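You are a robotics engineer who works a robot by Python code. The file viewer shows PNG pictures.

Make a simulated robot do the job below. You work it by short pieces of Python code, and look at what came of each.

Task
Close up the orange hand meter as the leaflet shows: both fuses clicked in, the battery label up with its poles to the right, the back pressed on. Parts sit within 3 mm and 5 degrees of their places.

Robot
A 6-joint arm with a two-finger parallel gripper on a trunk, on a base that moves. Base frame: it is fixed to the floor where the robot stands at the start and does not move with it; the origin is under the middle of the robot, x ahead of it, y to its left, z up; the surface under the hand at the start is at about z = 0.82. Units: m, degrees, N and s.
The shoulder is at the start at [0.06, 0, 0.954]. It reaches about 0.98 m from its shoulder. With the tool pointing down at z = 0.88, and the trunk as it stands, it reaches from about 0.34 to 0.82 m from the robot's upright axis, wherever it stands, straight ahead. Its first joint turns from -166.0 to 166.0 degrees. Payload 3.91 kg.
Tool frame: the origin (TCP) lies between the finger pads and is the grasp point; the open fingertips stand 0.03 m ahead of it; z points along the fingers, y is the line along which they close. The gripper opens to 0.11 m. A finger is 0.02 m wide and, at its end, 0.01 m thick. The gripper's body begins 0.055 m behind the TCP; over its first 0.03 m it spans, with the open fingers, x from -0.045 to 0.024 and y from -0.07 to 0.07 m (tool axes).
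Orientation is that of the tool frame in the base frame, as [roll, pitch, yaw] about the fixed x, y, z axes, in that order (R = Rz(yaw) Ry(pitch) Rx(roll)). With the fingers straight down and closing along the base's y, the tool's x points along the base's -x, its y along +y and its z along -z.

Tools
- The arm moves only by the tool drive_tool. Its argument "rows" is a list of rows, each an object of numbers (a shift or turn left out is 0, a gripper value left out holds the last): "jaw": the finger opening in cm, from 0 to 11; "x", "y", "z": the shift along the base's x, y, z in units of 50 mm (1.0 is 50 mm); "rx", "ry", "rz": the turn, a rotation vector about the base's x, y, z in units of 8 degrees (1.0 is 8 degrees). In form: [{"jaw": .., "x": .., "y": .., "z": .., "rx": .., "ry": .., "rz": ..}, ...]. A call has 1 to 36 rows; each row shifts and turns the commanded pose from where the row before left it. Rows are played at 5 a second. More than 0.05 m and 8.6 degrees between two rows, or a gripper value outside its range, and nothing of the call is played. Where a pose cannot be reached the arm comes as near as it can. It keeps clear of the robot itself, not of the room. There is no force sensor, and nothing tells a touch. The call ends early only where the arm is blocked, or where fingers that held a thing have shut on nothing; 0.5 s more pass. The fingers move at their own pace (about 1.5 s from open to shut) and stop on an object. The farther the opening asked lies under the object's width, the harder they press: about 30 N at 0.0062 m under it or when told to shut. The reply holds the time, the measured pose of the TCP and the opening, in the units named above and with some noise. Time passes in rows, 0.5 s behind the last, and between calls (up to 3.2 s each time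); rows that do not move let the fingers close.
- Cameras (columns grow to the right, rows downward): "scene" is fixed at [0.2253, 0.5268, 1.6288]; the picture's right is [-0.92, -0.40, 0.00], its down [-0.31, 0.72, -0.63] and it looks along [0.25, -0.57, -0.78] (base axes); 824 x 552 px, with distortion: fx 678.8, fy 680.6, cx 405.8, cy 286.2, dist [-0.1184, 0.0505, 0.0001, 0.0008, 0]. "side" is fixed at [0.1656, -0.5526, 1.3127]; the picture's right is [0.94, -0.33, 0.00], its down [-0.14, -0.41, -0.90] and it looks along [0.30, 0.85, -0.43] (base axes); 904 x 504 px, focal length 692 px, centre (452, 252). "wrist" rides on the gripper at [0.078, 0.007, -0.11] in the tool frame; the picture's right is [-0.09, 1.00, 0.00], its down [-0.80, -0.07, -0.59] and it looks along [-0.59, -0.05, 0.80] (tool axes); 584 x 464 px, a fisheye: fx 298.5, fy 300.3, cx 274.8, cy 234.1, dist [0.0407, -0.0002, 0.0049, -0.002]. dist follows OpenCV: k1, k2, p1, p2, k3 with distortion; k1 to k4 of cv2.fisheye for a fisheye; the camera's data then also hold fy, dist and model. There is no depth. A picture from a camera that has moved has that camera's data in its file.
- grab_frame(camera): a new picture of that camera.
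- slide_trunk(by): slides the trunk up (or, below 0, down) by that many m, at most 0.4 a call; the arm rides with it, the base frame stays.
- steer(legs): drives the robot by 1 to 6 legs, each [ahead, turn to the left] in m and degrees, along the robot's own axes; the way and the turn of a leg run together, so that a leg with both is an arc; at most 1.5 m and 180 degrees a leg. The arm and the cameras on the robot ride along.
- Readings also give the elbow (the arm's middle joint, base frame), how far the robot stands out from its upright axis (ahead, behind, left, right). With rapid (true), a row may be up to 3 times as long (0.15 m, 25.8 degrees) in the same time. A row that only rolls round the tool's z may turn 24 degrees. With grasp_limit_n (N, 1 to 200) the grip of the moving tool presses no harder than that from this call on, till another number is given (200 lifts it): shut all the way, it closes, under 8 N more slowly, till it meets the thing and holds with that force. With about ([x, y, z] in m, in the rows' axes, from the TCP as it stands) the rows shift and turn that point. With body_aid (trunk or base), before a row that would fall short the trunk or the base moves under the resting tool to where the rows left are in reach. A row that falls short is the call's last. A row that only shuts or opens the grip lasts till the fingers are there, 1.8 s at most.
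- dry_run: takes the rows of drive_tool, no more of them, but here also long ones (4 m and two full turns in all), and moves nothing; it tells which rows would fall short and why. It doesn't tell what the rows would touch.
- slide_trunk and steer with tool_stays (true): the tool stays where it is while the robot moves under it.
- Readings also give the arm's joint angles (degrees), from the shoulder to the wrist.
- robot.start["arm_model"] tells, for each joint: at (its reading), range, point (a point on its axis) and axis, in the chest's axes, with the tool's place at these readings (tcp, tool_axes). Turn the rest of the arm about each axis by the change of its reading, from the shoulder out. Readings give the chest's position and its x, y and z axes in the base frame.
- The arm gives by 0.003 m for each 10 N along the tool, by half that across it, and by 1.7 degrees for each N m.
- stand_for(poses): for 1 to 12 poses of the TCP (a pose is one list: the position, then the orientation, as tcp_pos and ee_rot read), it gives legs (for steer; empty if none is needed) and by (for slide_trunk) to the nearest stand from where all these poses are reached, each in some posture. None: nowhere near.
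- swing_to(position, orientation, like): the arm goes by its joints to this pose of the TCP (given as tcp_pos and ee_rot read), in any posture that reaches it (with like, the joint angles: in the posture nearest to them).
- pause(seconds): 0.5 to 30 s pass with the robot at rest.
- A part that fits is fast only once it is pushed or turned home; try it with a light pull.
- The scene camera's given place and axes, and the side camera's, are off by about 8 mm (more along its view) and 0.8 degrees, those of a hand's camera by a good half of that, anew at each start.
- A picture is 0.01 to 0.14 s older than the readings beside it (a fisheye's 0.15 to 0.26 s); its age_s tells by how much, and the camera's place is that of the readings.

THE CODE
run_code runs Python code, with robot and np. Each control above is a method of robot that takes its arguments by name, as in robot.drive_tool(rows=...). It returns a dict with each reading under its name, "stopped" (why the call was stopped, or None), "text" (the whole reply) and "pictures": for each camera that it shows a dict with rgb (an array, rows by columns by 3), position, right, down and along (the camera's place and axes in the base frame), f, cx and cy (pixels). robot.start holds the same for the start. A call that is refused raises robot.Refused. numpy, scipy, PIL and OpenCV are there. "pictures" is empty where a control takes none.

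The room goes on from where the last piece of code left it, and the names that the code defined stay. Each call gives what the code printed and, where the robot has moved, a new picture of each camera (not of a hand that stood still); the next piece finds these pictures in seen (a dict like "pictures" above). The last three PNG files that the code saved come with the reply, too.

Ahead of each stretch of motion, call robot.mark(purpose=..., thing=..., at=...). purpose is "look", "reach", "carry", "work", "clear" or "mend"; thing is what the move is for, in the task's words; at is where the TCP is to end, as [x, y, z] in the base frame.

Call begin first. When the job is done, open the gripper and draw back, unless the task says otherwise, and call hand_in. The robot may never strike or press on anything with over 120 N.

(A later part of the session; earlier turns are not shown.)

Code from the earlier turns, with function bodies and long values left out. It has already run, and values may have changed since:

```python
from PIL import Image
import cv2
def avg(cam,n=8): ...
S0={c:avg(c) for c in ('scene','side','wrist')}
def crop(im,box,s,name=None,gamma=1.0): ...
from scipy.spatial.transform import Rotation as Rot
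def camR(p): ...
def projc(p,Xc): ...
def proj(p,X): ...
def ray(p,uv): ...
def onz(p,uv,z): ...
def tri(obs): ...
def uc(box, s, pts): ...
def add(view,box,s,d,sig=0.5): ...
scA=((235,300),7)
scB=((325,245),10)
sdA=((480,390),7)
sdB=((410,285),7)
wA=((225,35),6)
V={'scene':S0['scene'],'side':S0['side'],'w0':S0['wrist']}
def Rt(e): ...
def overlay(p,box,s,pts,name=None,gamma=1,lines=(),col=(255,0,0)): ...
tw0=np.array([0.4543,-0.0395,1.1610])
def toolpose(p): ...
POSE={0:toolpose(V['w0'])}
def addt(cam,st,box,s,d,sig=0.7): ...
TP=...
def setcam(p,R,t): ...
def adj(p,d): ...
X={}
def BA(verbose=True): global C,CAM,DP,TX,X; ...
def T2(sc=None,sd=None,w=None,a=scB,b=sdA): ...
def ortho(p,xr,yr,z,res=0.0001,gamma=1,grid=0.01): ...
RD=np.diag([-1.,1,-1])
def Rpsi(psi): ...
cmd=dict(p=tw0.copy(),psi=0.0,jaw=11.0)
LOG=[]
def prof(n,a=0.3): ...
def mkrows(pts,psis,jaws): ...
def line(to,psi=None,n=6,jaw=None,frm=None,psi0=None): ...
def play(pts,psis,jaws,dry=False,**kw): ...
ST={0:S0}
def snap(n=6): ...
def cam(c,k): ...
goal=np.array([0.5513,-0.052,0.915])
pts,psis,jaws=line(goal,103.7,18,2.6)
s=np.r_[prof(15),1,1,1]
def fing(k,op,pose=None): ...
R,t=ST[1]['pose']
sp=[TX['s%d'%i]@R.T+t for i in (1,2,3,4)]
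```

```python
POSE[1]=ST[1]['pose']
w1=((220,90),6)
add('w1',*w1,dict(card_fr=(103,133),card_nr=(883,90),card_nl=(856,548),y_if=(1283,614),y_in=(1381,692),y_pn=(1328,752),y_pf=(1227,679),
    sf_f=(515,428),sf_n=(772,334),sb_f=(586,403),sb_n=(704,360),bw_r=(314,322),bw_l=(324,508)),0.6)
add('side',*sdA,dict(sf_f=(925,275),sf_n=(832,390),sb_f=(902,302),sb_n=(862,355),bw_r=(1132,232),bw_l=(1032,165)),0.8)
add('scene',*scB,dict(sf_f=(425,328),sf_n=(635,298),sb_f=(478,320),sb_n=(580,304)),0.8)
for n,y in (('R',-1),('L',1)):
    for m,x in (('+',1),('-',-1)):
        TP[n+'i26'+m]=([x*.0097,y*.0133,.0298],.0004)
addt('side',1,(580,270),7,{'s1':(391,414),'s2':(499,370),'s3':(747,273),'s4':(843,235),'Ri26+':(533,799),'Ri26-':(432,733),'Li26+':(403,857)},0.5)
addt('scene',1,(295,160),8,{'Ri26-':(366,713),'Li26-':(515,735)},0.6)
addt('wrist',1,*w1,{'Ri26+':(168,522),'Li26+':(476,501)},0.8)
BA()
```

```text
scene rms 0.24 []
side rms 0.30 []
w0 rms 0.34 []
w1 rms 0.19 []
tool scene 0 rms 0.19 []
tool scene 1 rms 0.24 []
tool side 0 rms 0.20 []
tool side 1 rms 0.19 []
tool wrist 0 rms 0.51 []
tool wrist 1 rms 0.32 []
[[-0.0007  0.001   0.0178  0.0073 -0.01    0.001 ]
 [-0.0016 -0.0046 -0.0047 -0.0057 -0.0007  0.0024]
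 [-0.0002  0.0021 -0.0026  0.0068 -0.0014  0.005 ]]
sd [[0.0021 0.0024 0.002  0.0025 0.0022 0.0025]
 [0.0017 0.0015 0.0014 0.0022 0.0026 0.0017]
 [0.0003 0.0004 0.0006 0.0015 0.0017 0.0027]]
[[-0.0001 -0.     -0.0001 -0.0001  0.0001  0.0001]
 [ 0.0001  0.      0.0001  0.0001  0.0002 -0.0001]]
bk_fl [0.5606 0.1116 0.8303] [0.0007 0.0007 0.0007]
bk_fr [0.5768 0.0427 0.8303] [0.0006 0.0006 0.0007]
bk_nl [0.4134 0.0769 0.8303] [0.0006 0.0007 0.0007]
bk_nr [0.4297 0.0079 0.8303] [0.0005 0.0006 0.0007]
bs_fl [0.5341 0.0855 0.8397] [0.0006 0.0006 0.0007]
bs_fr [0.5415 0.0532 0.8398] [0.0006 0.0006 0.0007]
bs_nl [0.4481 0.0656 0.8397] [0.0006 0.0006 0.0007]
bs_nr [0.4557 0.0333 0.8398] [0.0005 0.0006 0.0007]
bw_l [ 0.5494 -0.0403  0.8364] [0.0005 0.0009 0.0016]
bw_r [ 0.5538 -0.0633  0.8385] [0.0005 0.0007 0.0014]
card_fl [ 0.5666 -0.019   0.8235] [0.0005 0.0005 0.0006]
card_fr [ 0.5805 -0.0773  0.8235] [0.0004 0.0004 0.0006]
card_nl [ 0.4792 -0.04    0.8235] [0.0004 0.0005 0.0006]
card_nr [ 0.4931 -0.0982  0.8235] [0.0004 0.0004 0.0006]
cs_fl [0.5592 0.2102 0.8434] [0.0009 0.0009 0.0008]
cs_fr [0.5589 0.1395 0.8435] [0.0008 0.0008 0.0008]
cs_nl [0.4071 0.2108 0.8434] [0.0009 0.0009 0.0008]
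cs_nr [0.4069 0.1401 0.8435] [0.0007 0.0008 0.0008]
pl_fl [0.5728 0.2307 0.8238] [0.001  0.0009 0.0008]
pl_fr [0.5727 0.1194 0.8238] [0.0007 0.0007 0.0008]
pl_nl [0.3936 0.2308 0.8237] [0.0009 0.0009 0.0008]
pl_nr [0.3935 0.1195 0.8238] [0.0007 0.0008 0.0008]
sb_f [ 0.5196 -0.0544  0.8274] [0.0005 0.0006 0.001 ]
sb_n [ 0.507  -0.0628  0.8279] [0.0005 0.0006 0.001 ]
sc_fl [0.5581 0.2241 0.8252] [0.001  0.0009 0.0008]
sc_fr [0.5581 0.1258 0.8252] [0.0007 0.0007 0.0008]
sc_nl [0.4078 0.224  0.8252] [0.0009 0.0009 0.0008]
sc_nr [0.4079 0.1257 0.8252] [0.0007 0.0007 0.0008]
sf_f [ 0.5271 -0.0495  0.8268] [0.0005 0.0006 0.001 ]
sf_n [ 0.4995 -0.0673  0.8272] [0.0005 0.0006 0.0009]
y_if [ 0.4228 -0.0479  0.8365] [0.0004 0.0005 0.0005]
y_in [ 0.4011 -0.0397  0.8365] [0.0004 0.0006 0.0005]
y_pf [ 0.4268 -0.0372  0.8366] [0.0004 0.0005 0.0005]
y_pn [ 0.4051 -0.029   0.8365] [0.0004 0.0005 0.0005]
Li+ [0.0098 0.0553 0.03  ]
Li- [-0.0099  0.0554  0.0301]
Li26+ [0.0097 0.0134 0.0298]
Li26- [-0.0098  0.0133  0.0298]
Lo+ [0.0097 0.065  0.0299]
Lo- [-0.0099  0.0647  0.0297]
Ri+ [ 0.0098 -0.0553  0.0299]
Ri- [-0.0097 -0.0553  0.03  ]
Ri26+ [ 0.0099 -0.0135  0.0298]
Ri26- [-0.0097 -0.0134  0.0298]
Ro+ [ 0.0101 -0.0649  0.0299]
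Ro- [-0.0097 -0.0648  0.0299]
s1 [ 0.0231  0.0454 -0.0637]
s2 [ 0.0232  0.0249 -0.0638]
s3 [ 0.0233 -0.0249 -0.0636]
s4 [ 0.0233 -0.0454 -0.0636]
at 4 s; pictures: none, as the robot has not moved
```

```python
def cyl(c,hd,L,rad,p=None,ax=None,mid=None):
    c=np.array(c,float); a=np.array([np.cos(np.radians(hd)),np.sin(np.radians(hd)),0]) if ax is None else np.array(ax)
    b=np.cross([0,0,1],a); b/=np.linalg.norm(b); u=np.cross(a,b); th=np.linspace(0,2*np.pi,17)
    out=[c+a*s+rad*(np.outer(np.cos(th),b)+np.outer(np.sin(th),u)) for s in ([-L/2,L/2]+([-mid/2,mid/2] if mid else []))]
    if p is not None:
        n=np.cross(a,c-p['position']); n/=np.linalg.norm(n)
        out+=[np.array([c-a*L/2+s*n*rad,c+a*L/2+s*n*rad]) for s in(-1,1)]
    return out
def around(p,c,half,px=560,lines=(),pts=(),gamma=0.8):
    u=proj(p,c)[0]; h=int(max(8,half*p['f']/np.linalg.norm(np.array(c)-p['position'])))
    H,W=p['rgb'].shape[:2]
    x0=int(np.clip(u[0]-h,0,W-2*h));y0=int(np.clip(u[1]-h,0,H-2*h)); s=px/(2*h)
    print('box',(x0,y0),'s',s)
    return overlay(p,(x0,y0,x0+2*h,y0+2*h),s,pts,None,gamma,lines)[:px,:px]
def views(k,c,half,fn,name,px=560,gamma=0.8,cams=('scene','side','wrist')):
    Image.fromarray(np.hstack([around(cam(v,k),c,half,px,fn(cam(v,k)),gamma=gamma) for v in cams])).save(name)
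BF=np.array([0.5516,-0.0520,0.8365]); SF=np.array([0.5133,-0.0584,0.8268])
views(1,BF,0.028,lambda p:cyl(BF,102.3,.038,.00515,p,mid=.023),'a.png')
views(1,SF,0.028,lambda p:cyl(SF,33,.032,.00315,p),'b.png')
```

```text
box (334, 249) s 15.555555555555555
box (610, 394) s 11.666666666666666
box (232, 118) s 7.0
box (359, 257) s 15.555555555555555
box (581, 413) s 11.666666666666666
box (288, 115) s 7.368421052631579
at 4 s; pictures: a.png, b.png
```

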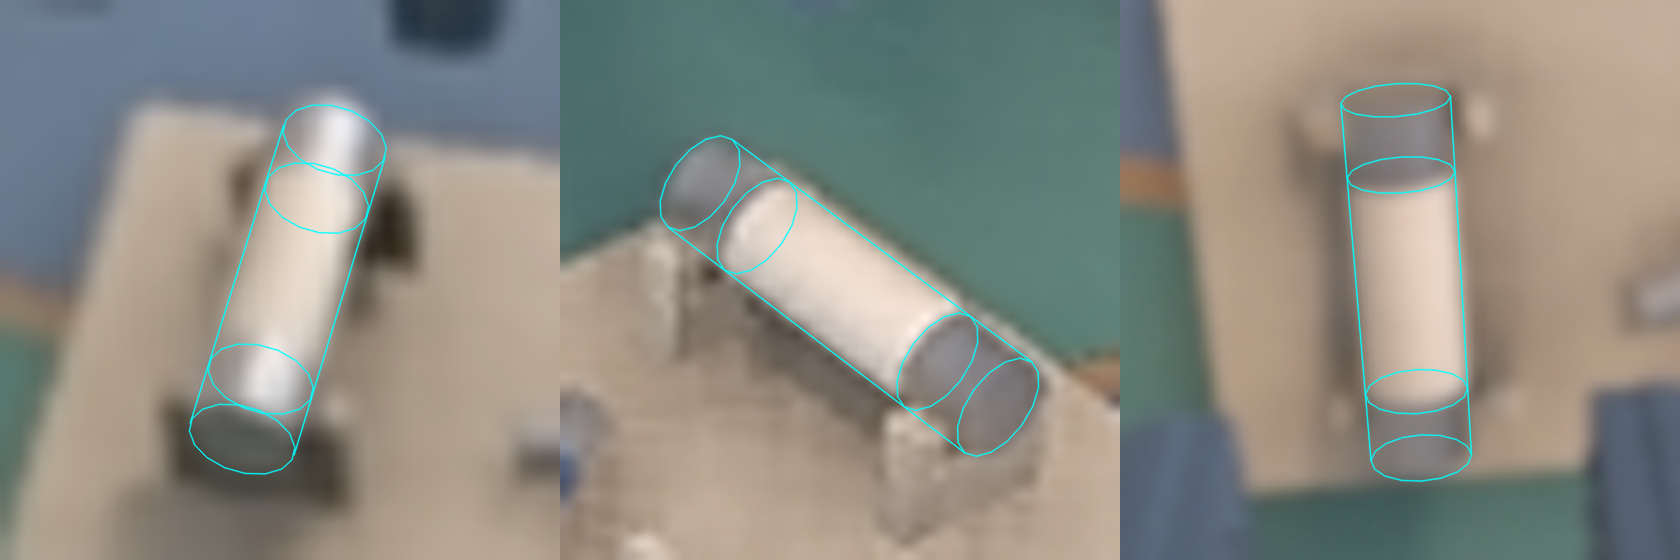

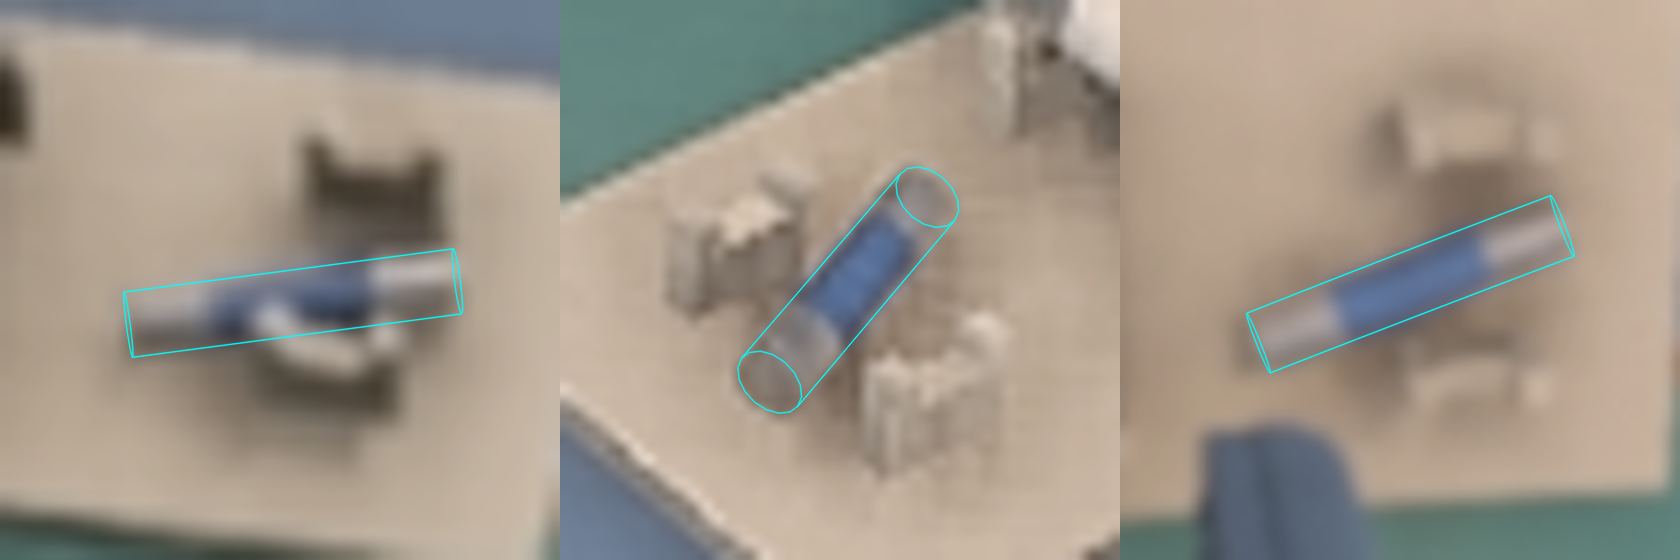

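```python
r=play(*line([0.5521,-0.0508,0.8630],103.2,6,2.0))
k=snap()
views(k,BF,0.028,lambda p:cyl(BF,102.3,.038,.00515,p)+fing(k,.02),'a.png')
```

```text
stopped None t 5.7 cmd {'p': array([ 0.5521, -0.0508,  0.863 ]), 'psi': np.float64(103.2), 'jaw': 2.0} 
 tcp [0.5515, -0.0503, 0.8619] [179.8, 0.2, -76.5] open 0.0207 joints [6.0, 25.2, 0.0, 109.3, 0.2, 45.7, -109.6] chest [-0.0007, -0.0003, 0.9547]
state 2 [ 0.5507 -0.0502  0.8622] err mm [-1.3729  0.5958 -0.8412] [0.1597 0.2587 0.0774]
box (334, 249) s 15.555555555555555
box (610, 394) s 11.666666666666666
box (221, 139) s 5.384615384615385
at 6 s; pictures: scene, wrist, side, a.png
```

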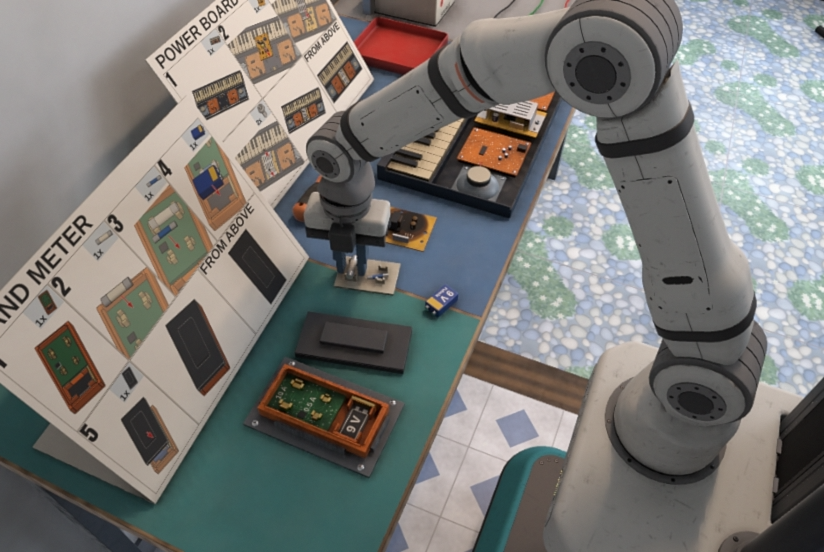

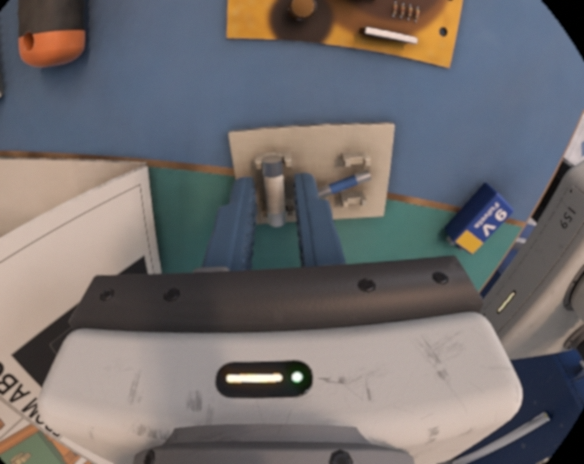

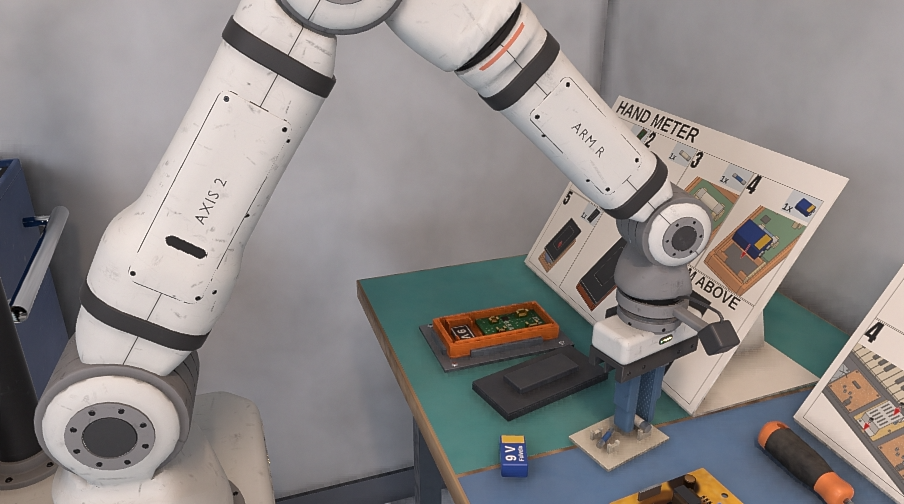

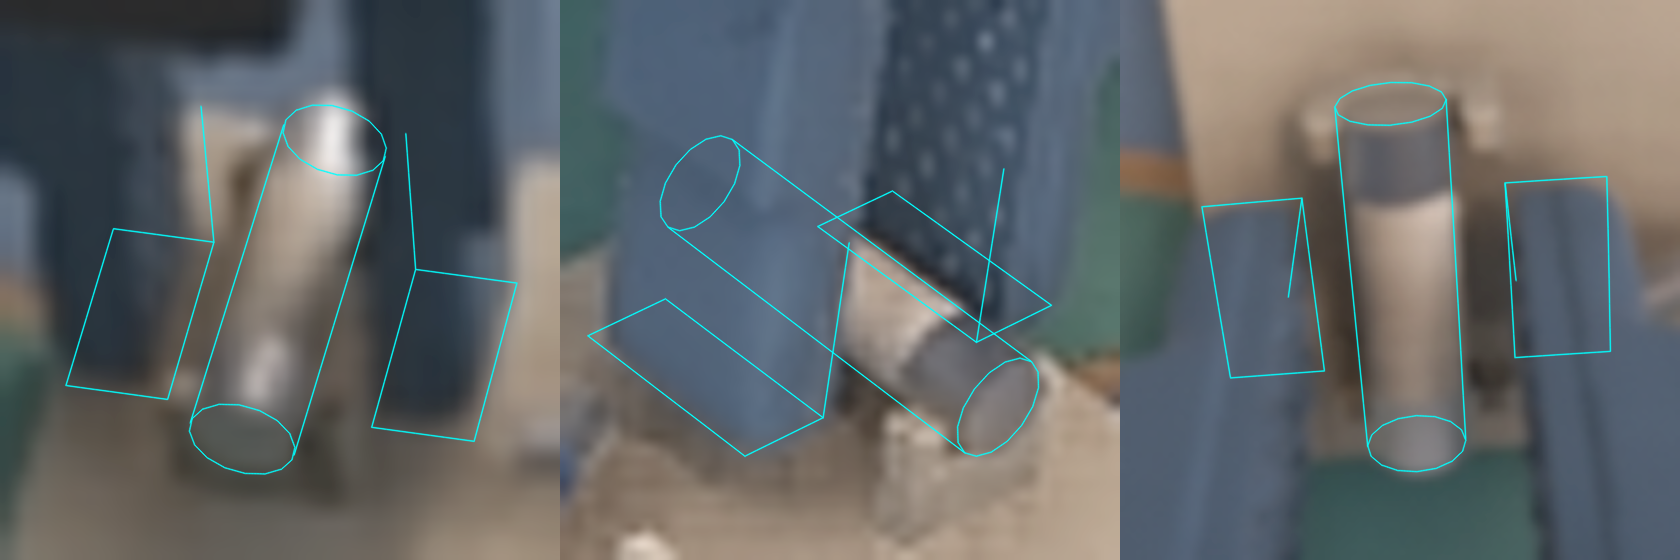

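```python
g=np.array([0.5527,-0.0523,0.8632])
r=play([g,g,g],[103.0]*3,[None,0,0],grasp_limit_n=30)
k=snap()
views(k,BF,0.028,lambda p:cyl(BF,102.8,.038,.00515,p)+fing(k,.0103),'a.png')
```

```text
stopped None t 7.0 cmd {'p': array([ 0.5527, -0.0523,  0.8632]), 'psi': 103.0, 'jaw': 0} 
 tcp [0.5527, -0.0516, 0.8607] [179.9, 0.2, -77.0] open 0.0089 joints [6.1, 25.4, 0.0, 109.0, 0.2, 45.8, -109.2] chest [-0.0006, -0.0003, 0.9547]
state 3 [ 0.5527 -0.053   0.863 ] err mm [ 0.0214 -0.702  -0.1888] [ 0.2849  0.1769 -0.0461]
box (334, 249) s 15.555555555555555
box (610, 394) s 11.666666666666666
box (225, 144) s 5.490196078431373
at 7 s; pictures: scene, wrist, side, a.png
```

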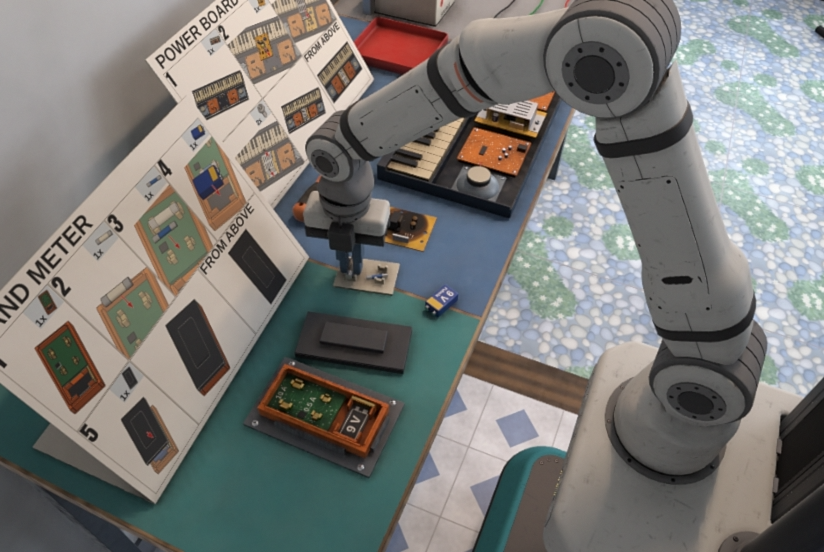

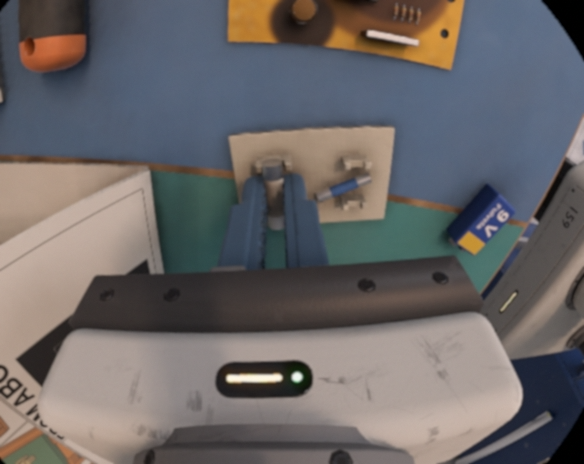

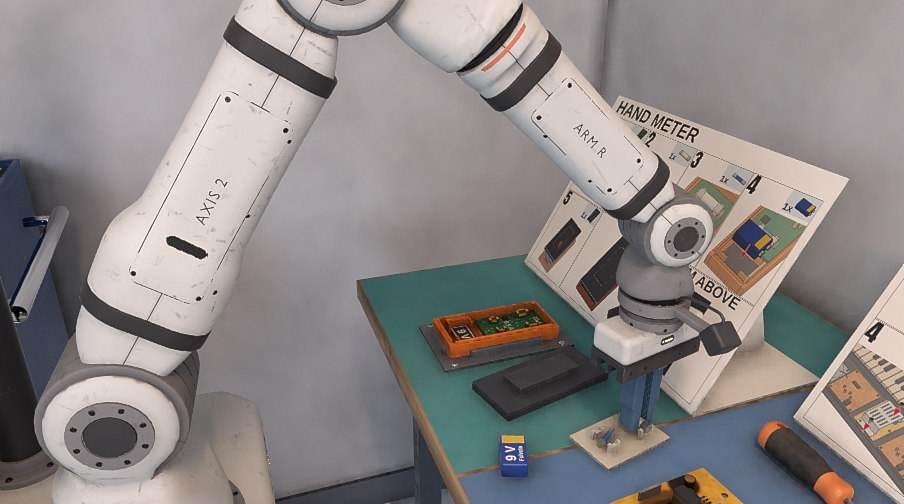

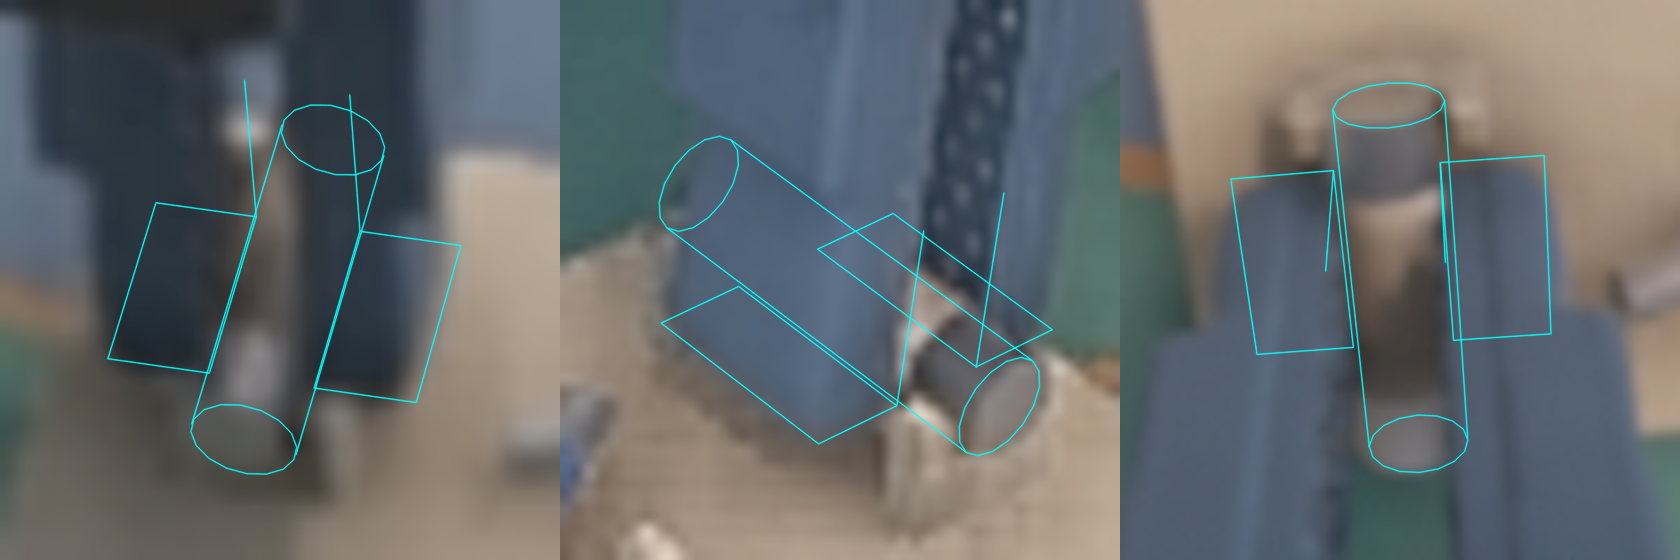

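```python
def arc(to,psi,n,h0,h1,jaw=None,jaw_at=0,turn=(0.15,0.9)):
    p0=cmd['p'];p3=np.array(to,float);up=np.array([0,0,1.])
    cp=[p0,p0+up*h0*.7,p0+up*h0,p3+up*h1,p3+up*h1*.7,p3]
    t=np.linspace(0,1,400); from math import comb
    B=sum(comb(5,i)*np.outer(t**i*(1-t)**(5-i),cp[i]) for i in range(6))
    d=np.r_[0,np.cumsum(np.linalg.norm(np.diff(B,axis=0),axis=1))]; s=prof(n,0.4)
    pts=[np.array([np.interp(k*d[-1],d,B[:,j]) for j in range(3)]) for k in s]
    i0=int(round(turn[0]*n));i1=int(round(turn[1]*n)); a=np.r_[np.zeros(i0),prof(i1-i0,0.2),np.ones(n-i1)]
    return pts,list(cmd['psi']+(psi-cmd['psi'])*a),[jaw if i>=jaw_at else None for i in range(n)]
robot.mark(purpose='carry',thing='big fuse',at=[0.5302,0.1752,0.869])
A=arc([0.5305,0.1750,0.893],90,14,0.06,0.03)
play(*A,dry=True)
r=play(*A); k=snap()
crop(cam('wrist',k)['rgb'],(200,100,480,270),6,'a.png',0.7);
```

```text
14 0.5344354558856369 0.1718797106251575
every row is in reach
stopped None t 10.2 cmd {'p': array([0.5305, 0.175 , 0.893 ]), 'psi': np.float64(90.0), 'jaw': 0} 
 tcp [0.5304, 0.1746, 0.892] [180.0, 0.0, -89.7] open 0.0089 joints [-20.5, 23.5, 0.0, 106.5, 0.0, 50.1, -69.8] chest [-0.0006, -0.0002, 0.9547]
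state 4 [0.5294 0.1752 0.892 ] err mm [-1.0894  0.1782 -1.0271] [-0.0165 -0.0322  0.1655]
at 10 s; pictures: scene, wrist, side, a.png
```

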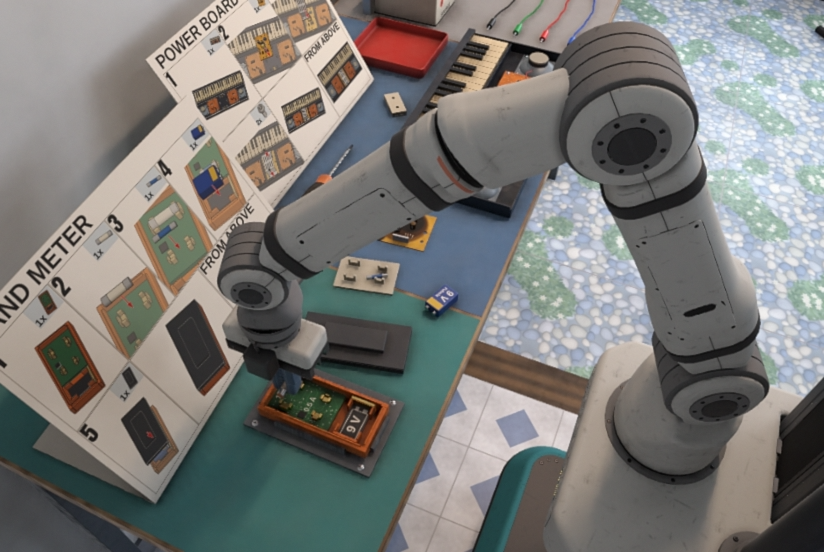

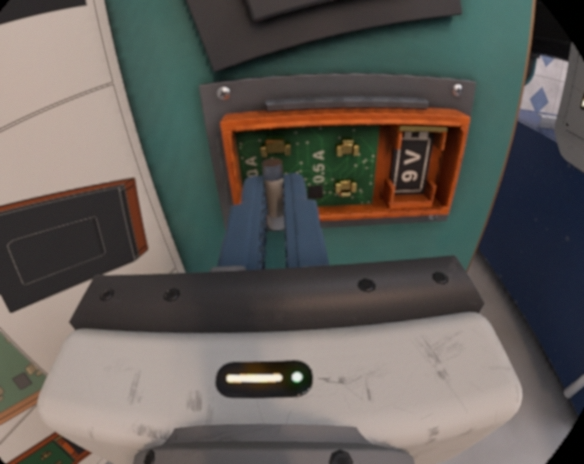

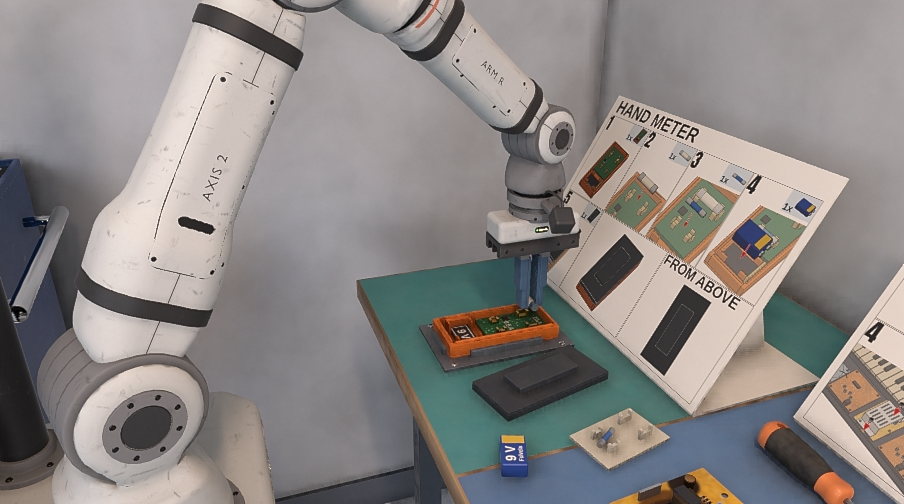

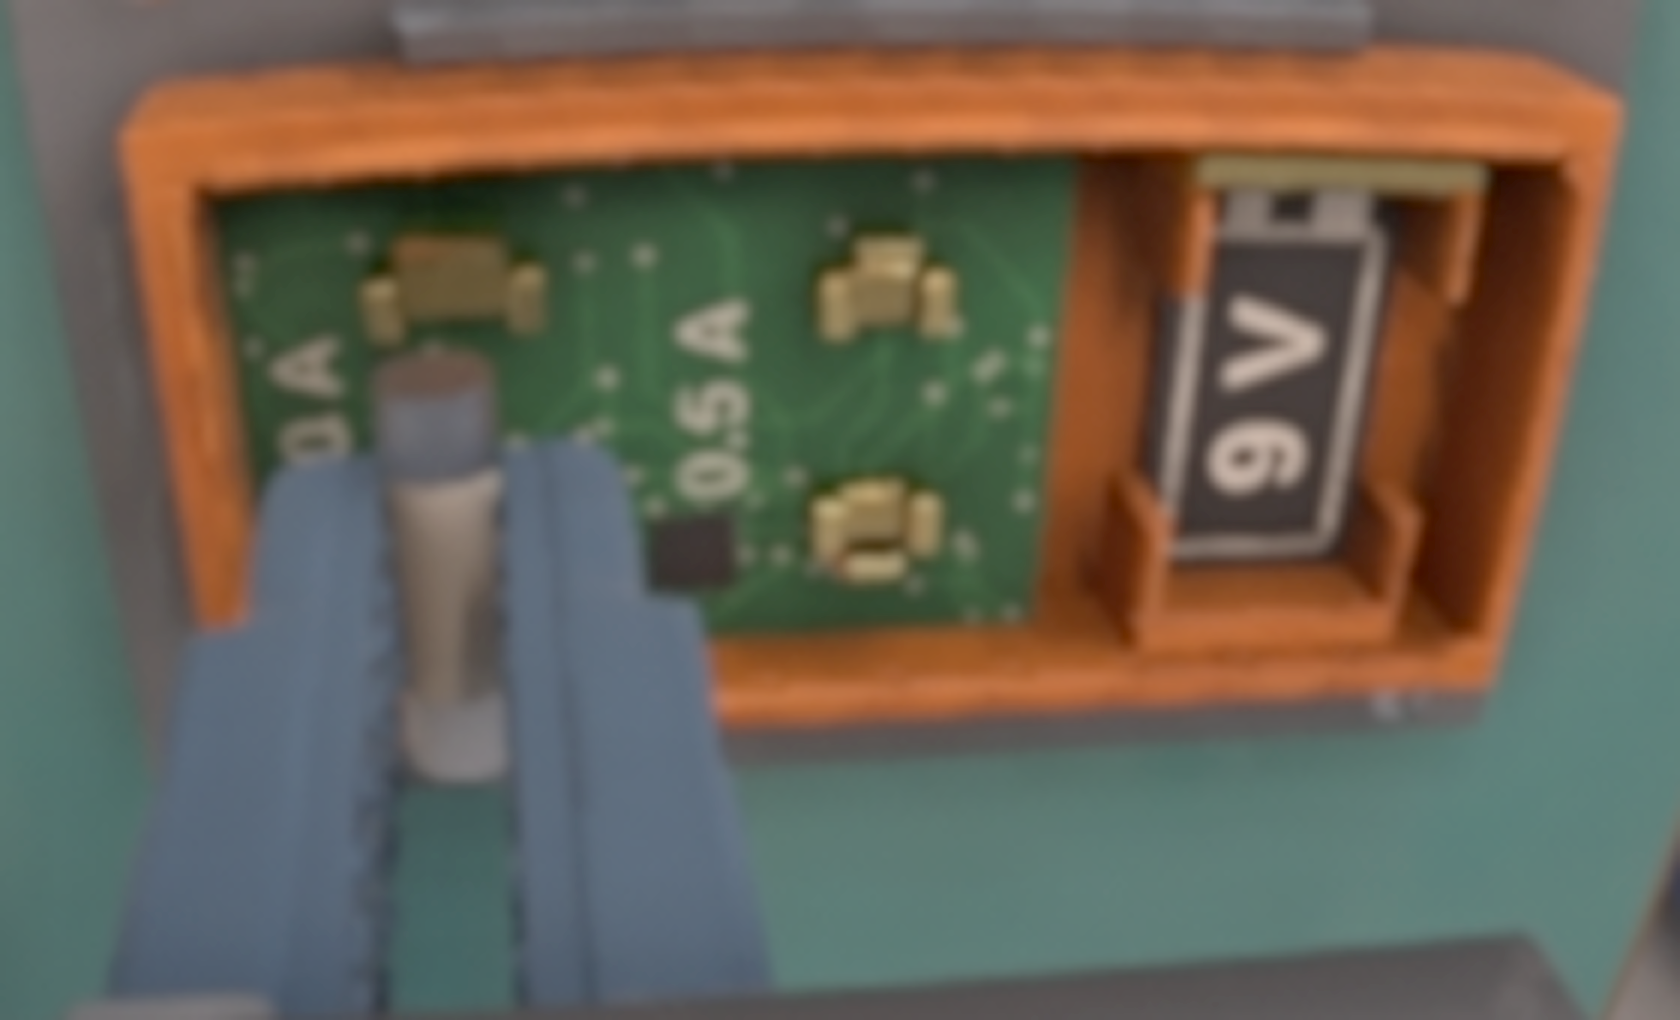

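```python
crop(V['scene']['rgb'],(265,365,395,450),13,'a.png',0.7)
overlay(cam('wrist',4),(185,0,495,240),5,list(X.values()),'b.png',0.7)
R,t=ST[4]['pose']; sp=[TX['s%d'%i]@R.T+t for i in (1,2,3,4)]
overlay(cam('side',4),(475,220,595,345),9,sp,'c.png',0.7,fing(4,.0103));
```

```text
at 10 s; pictures: a.png, b.png, c.png
```

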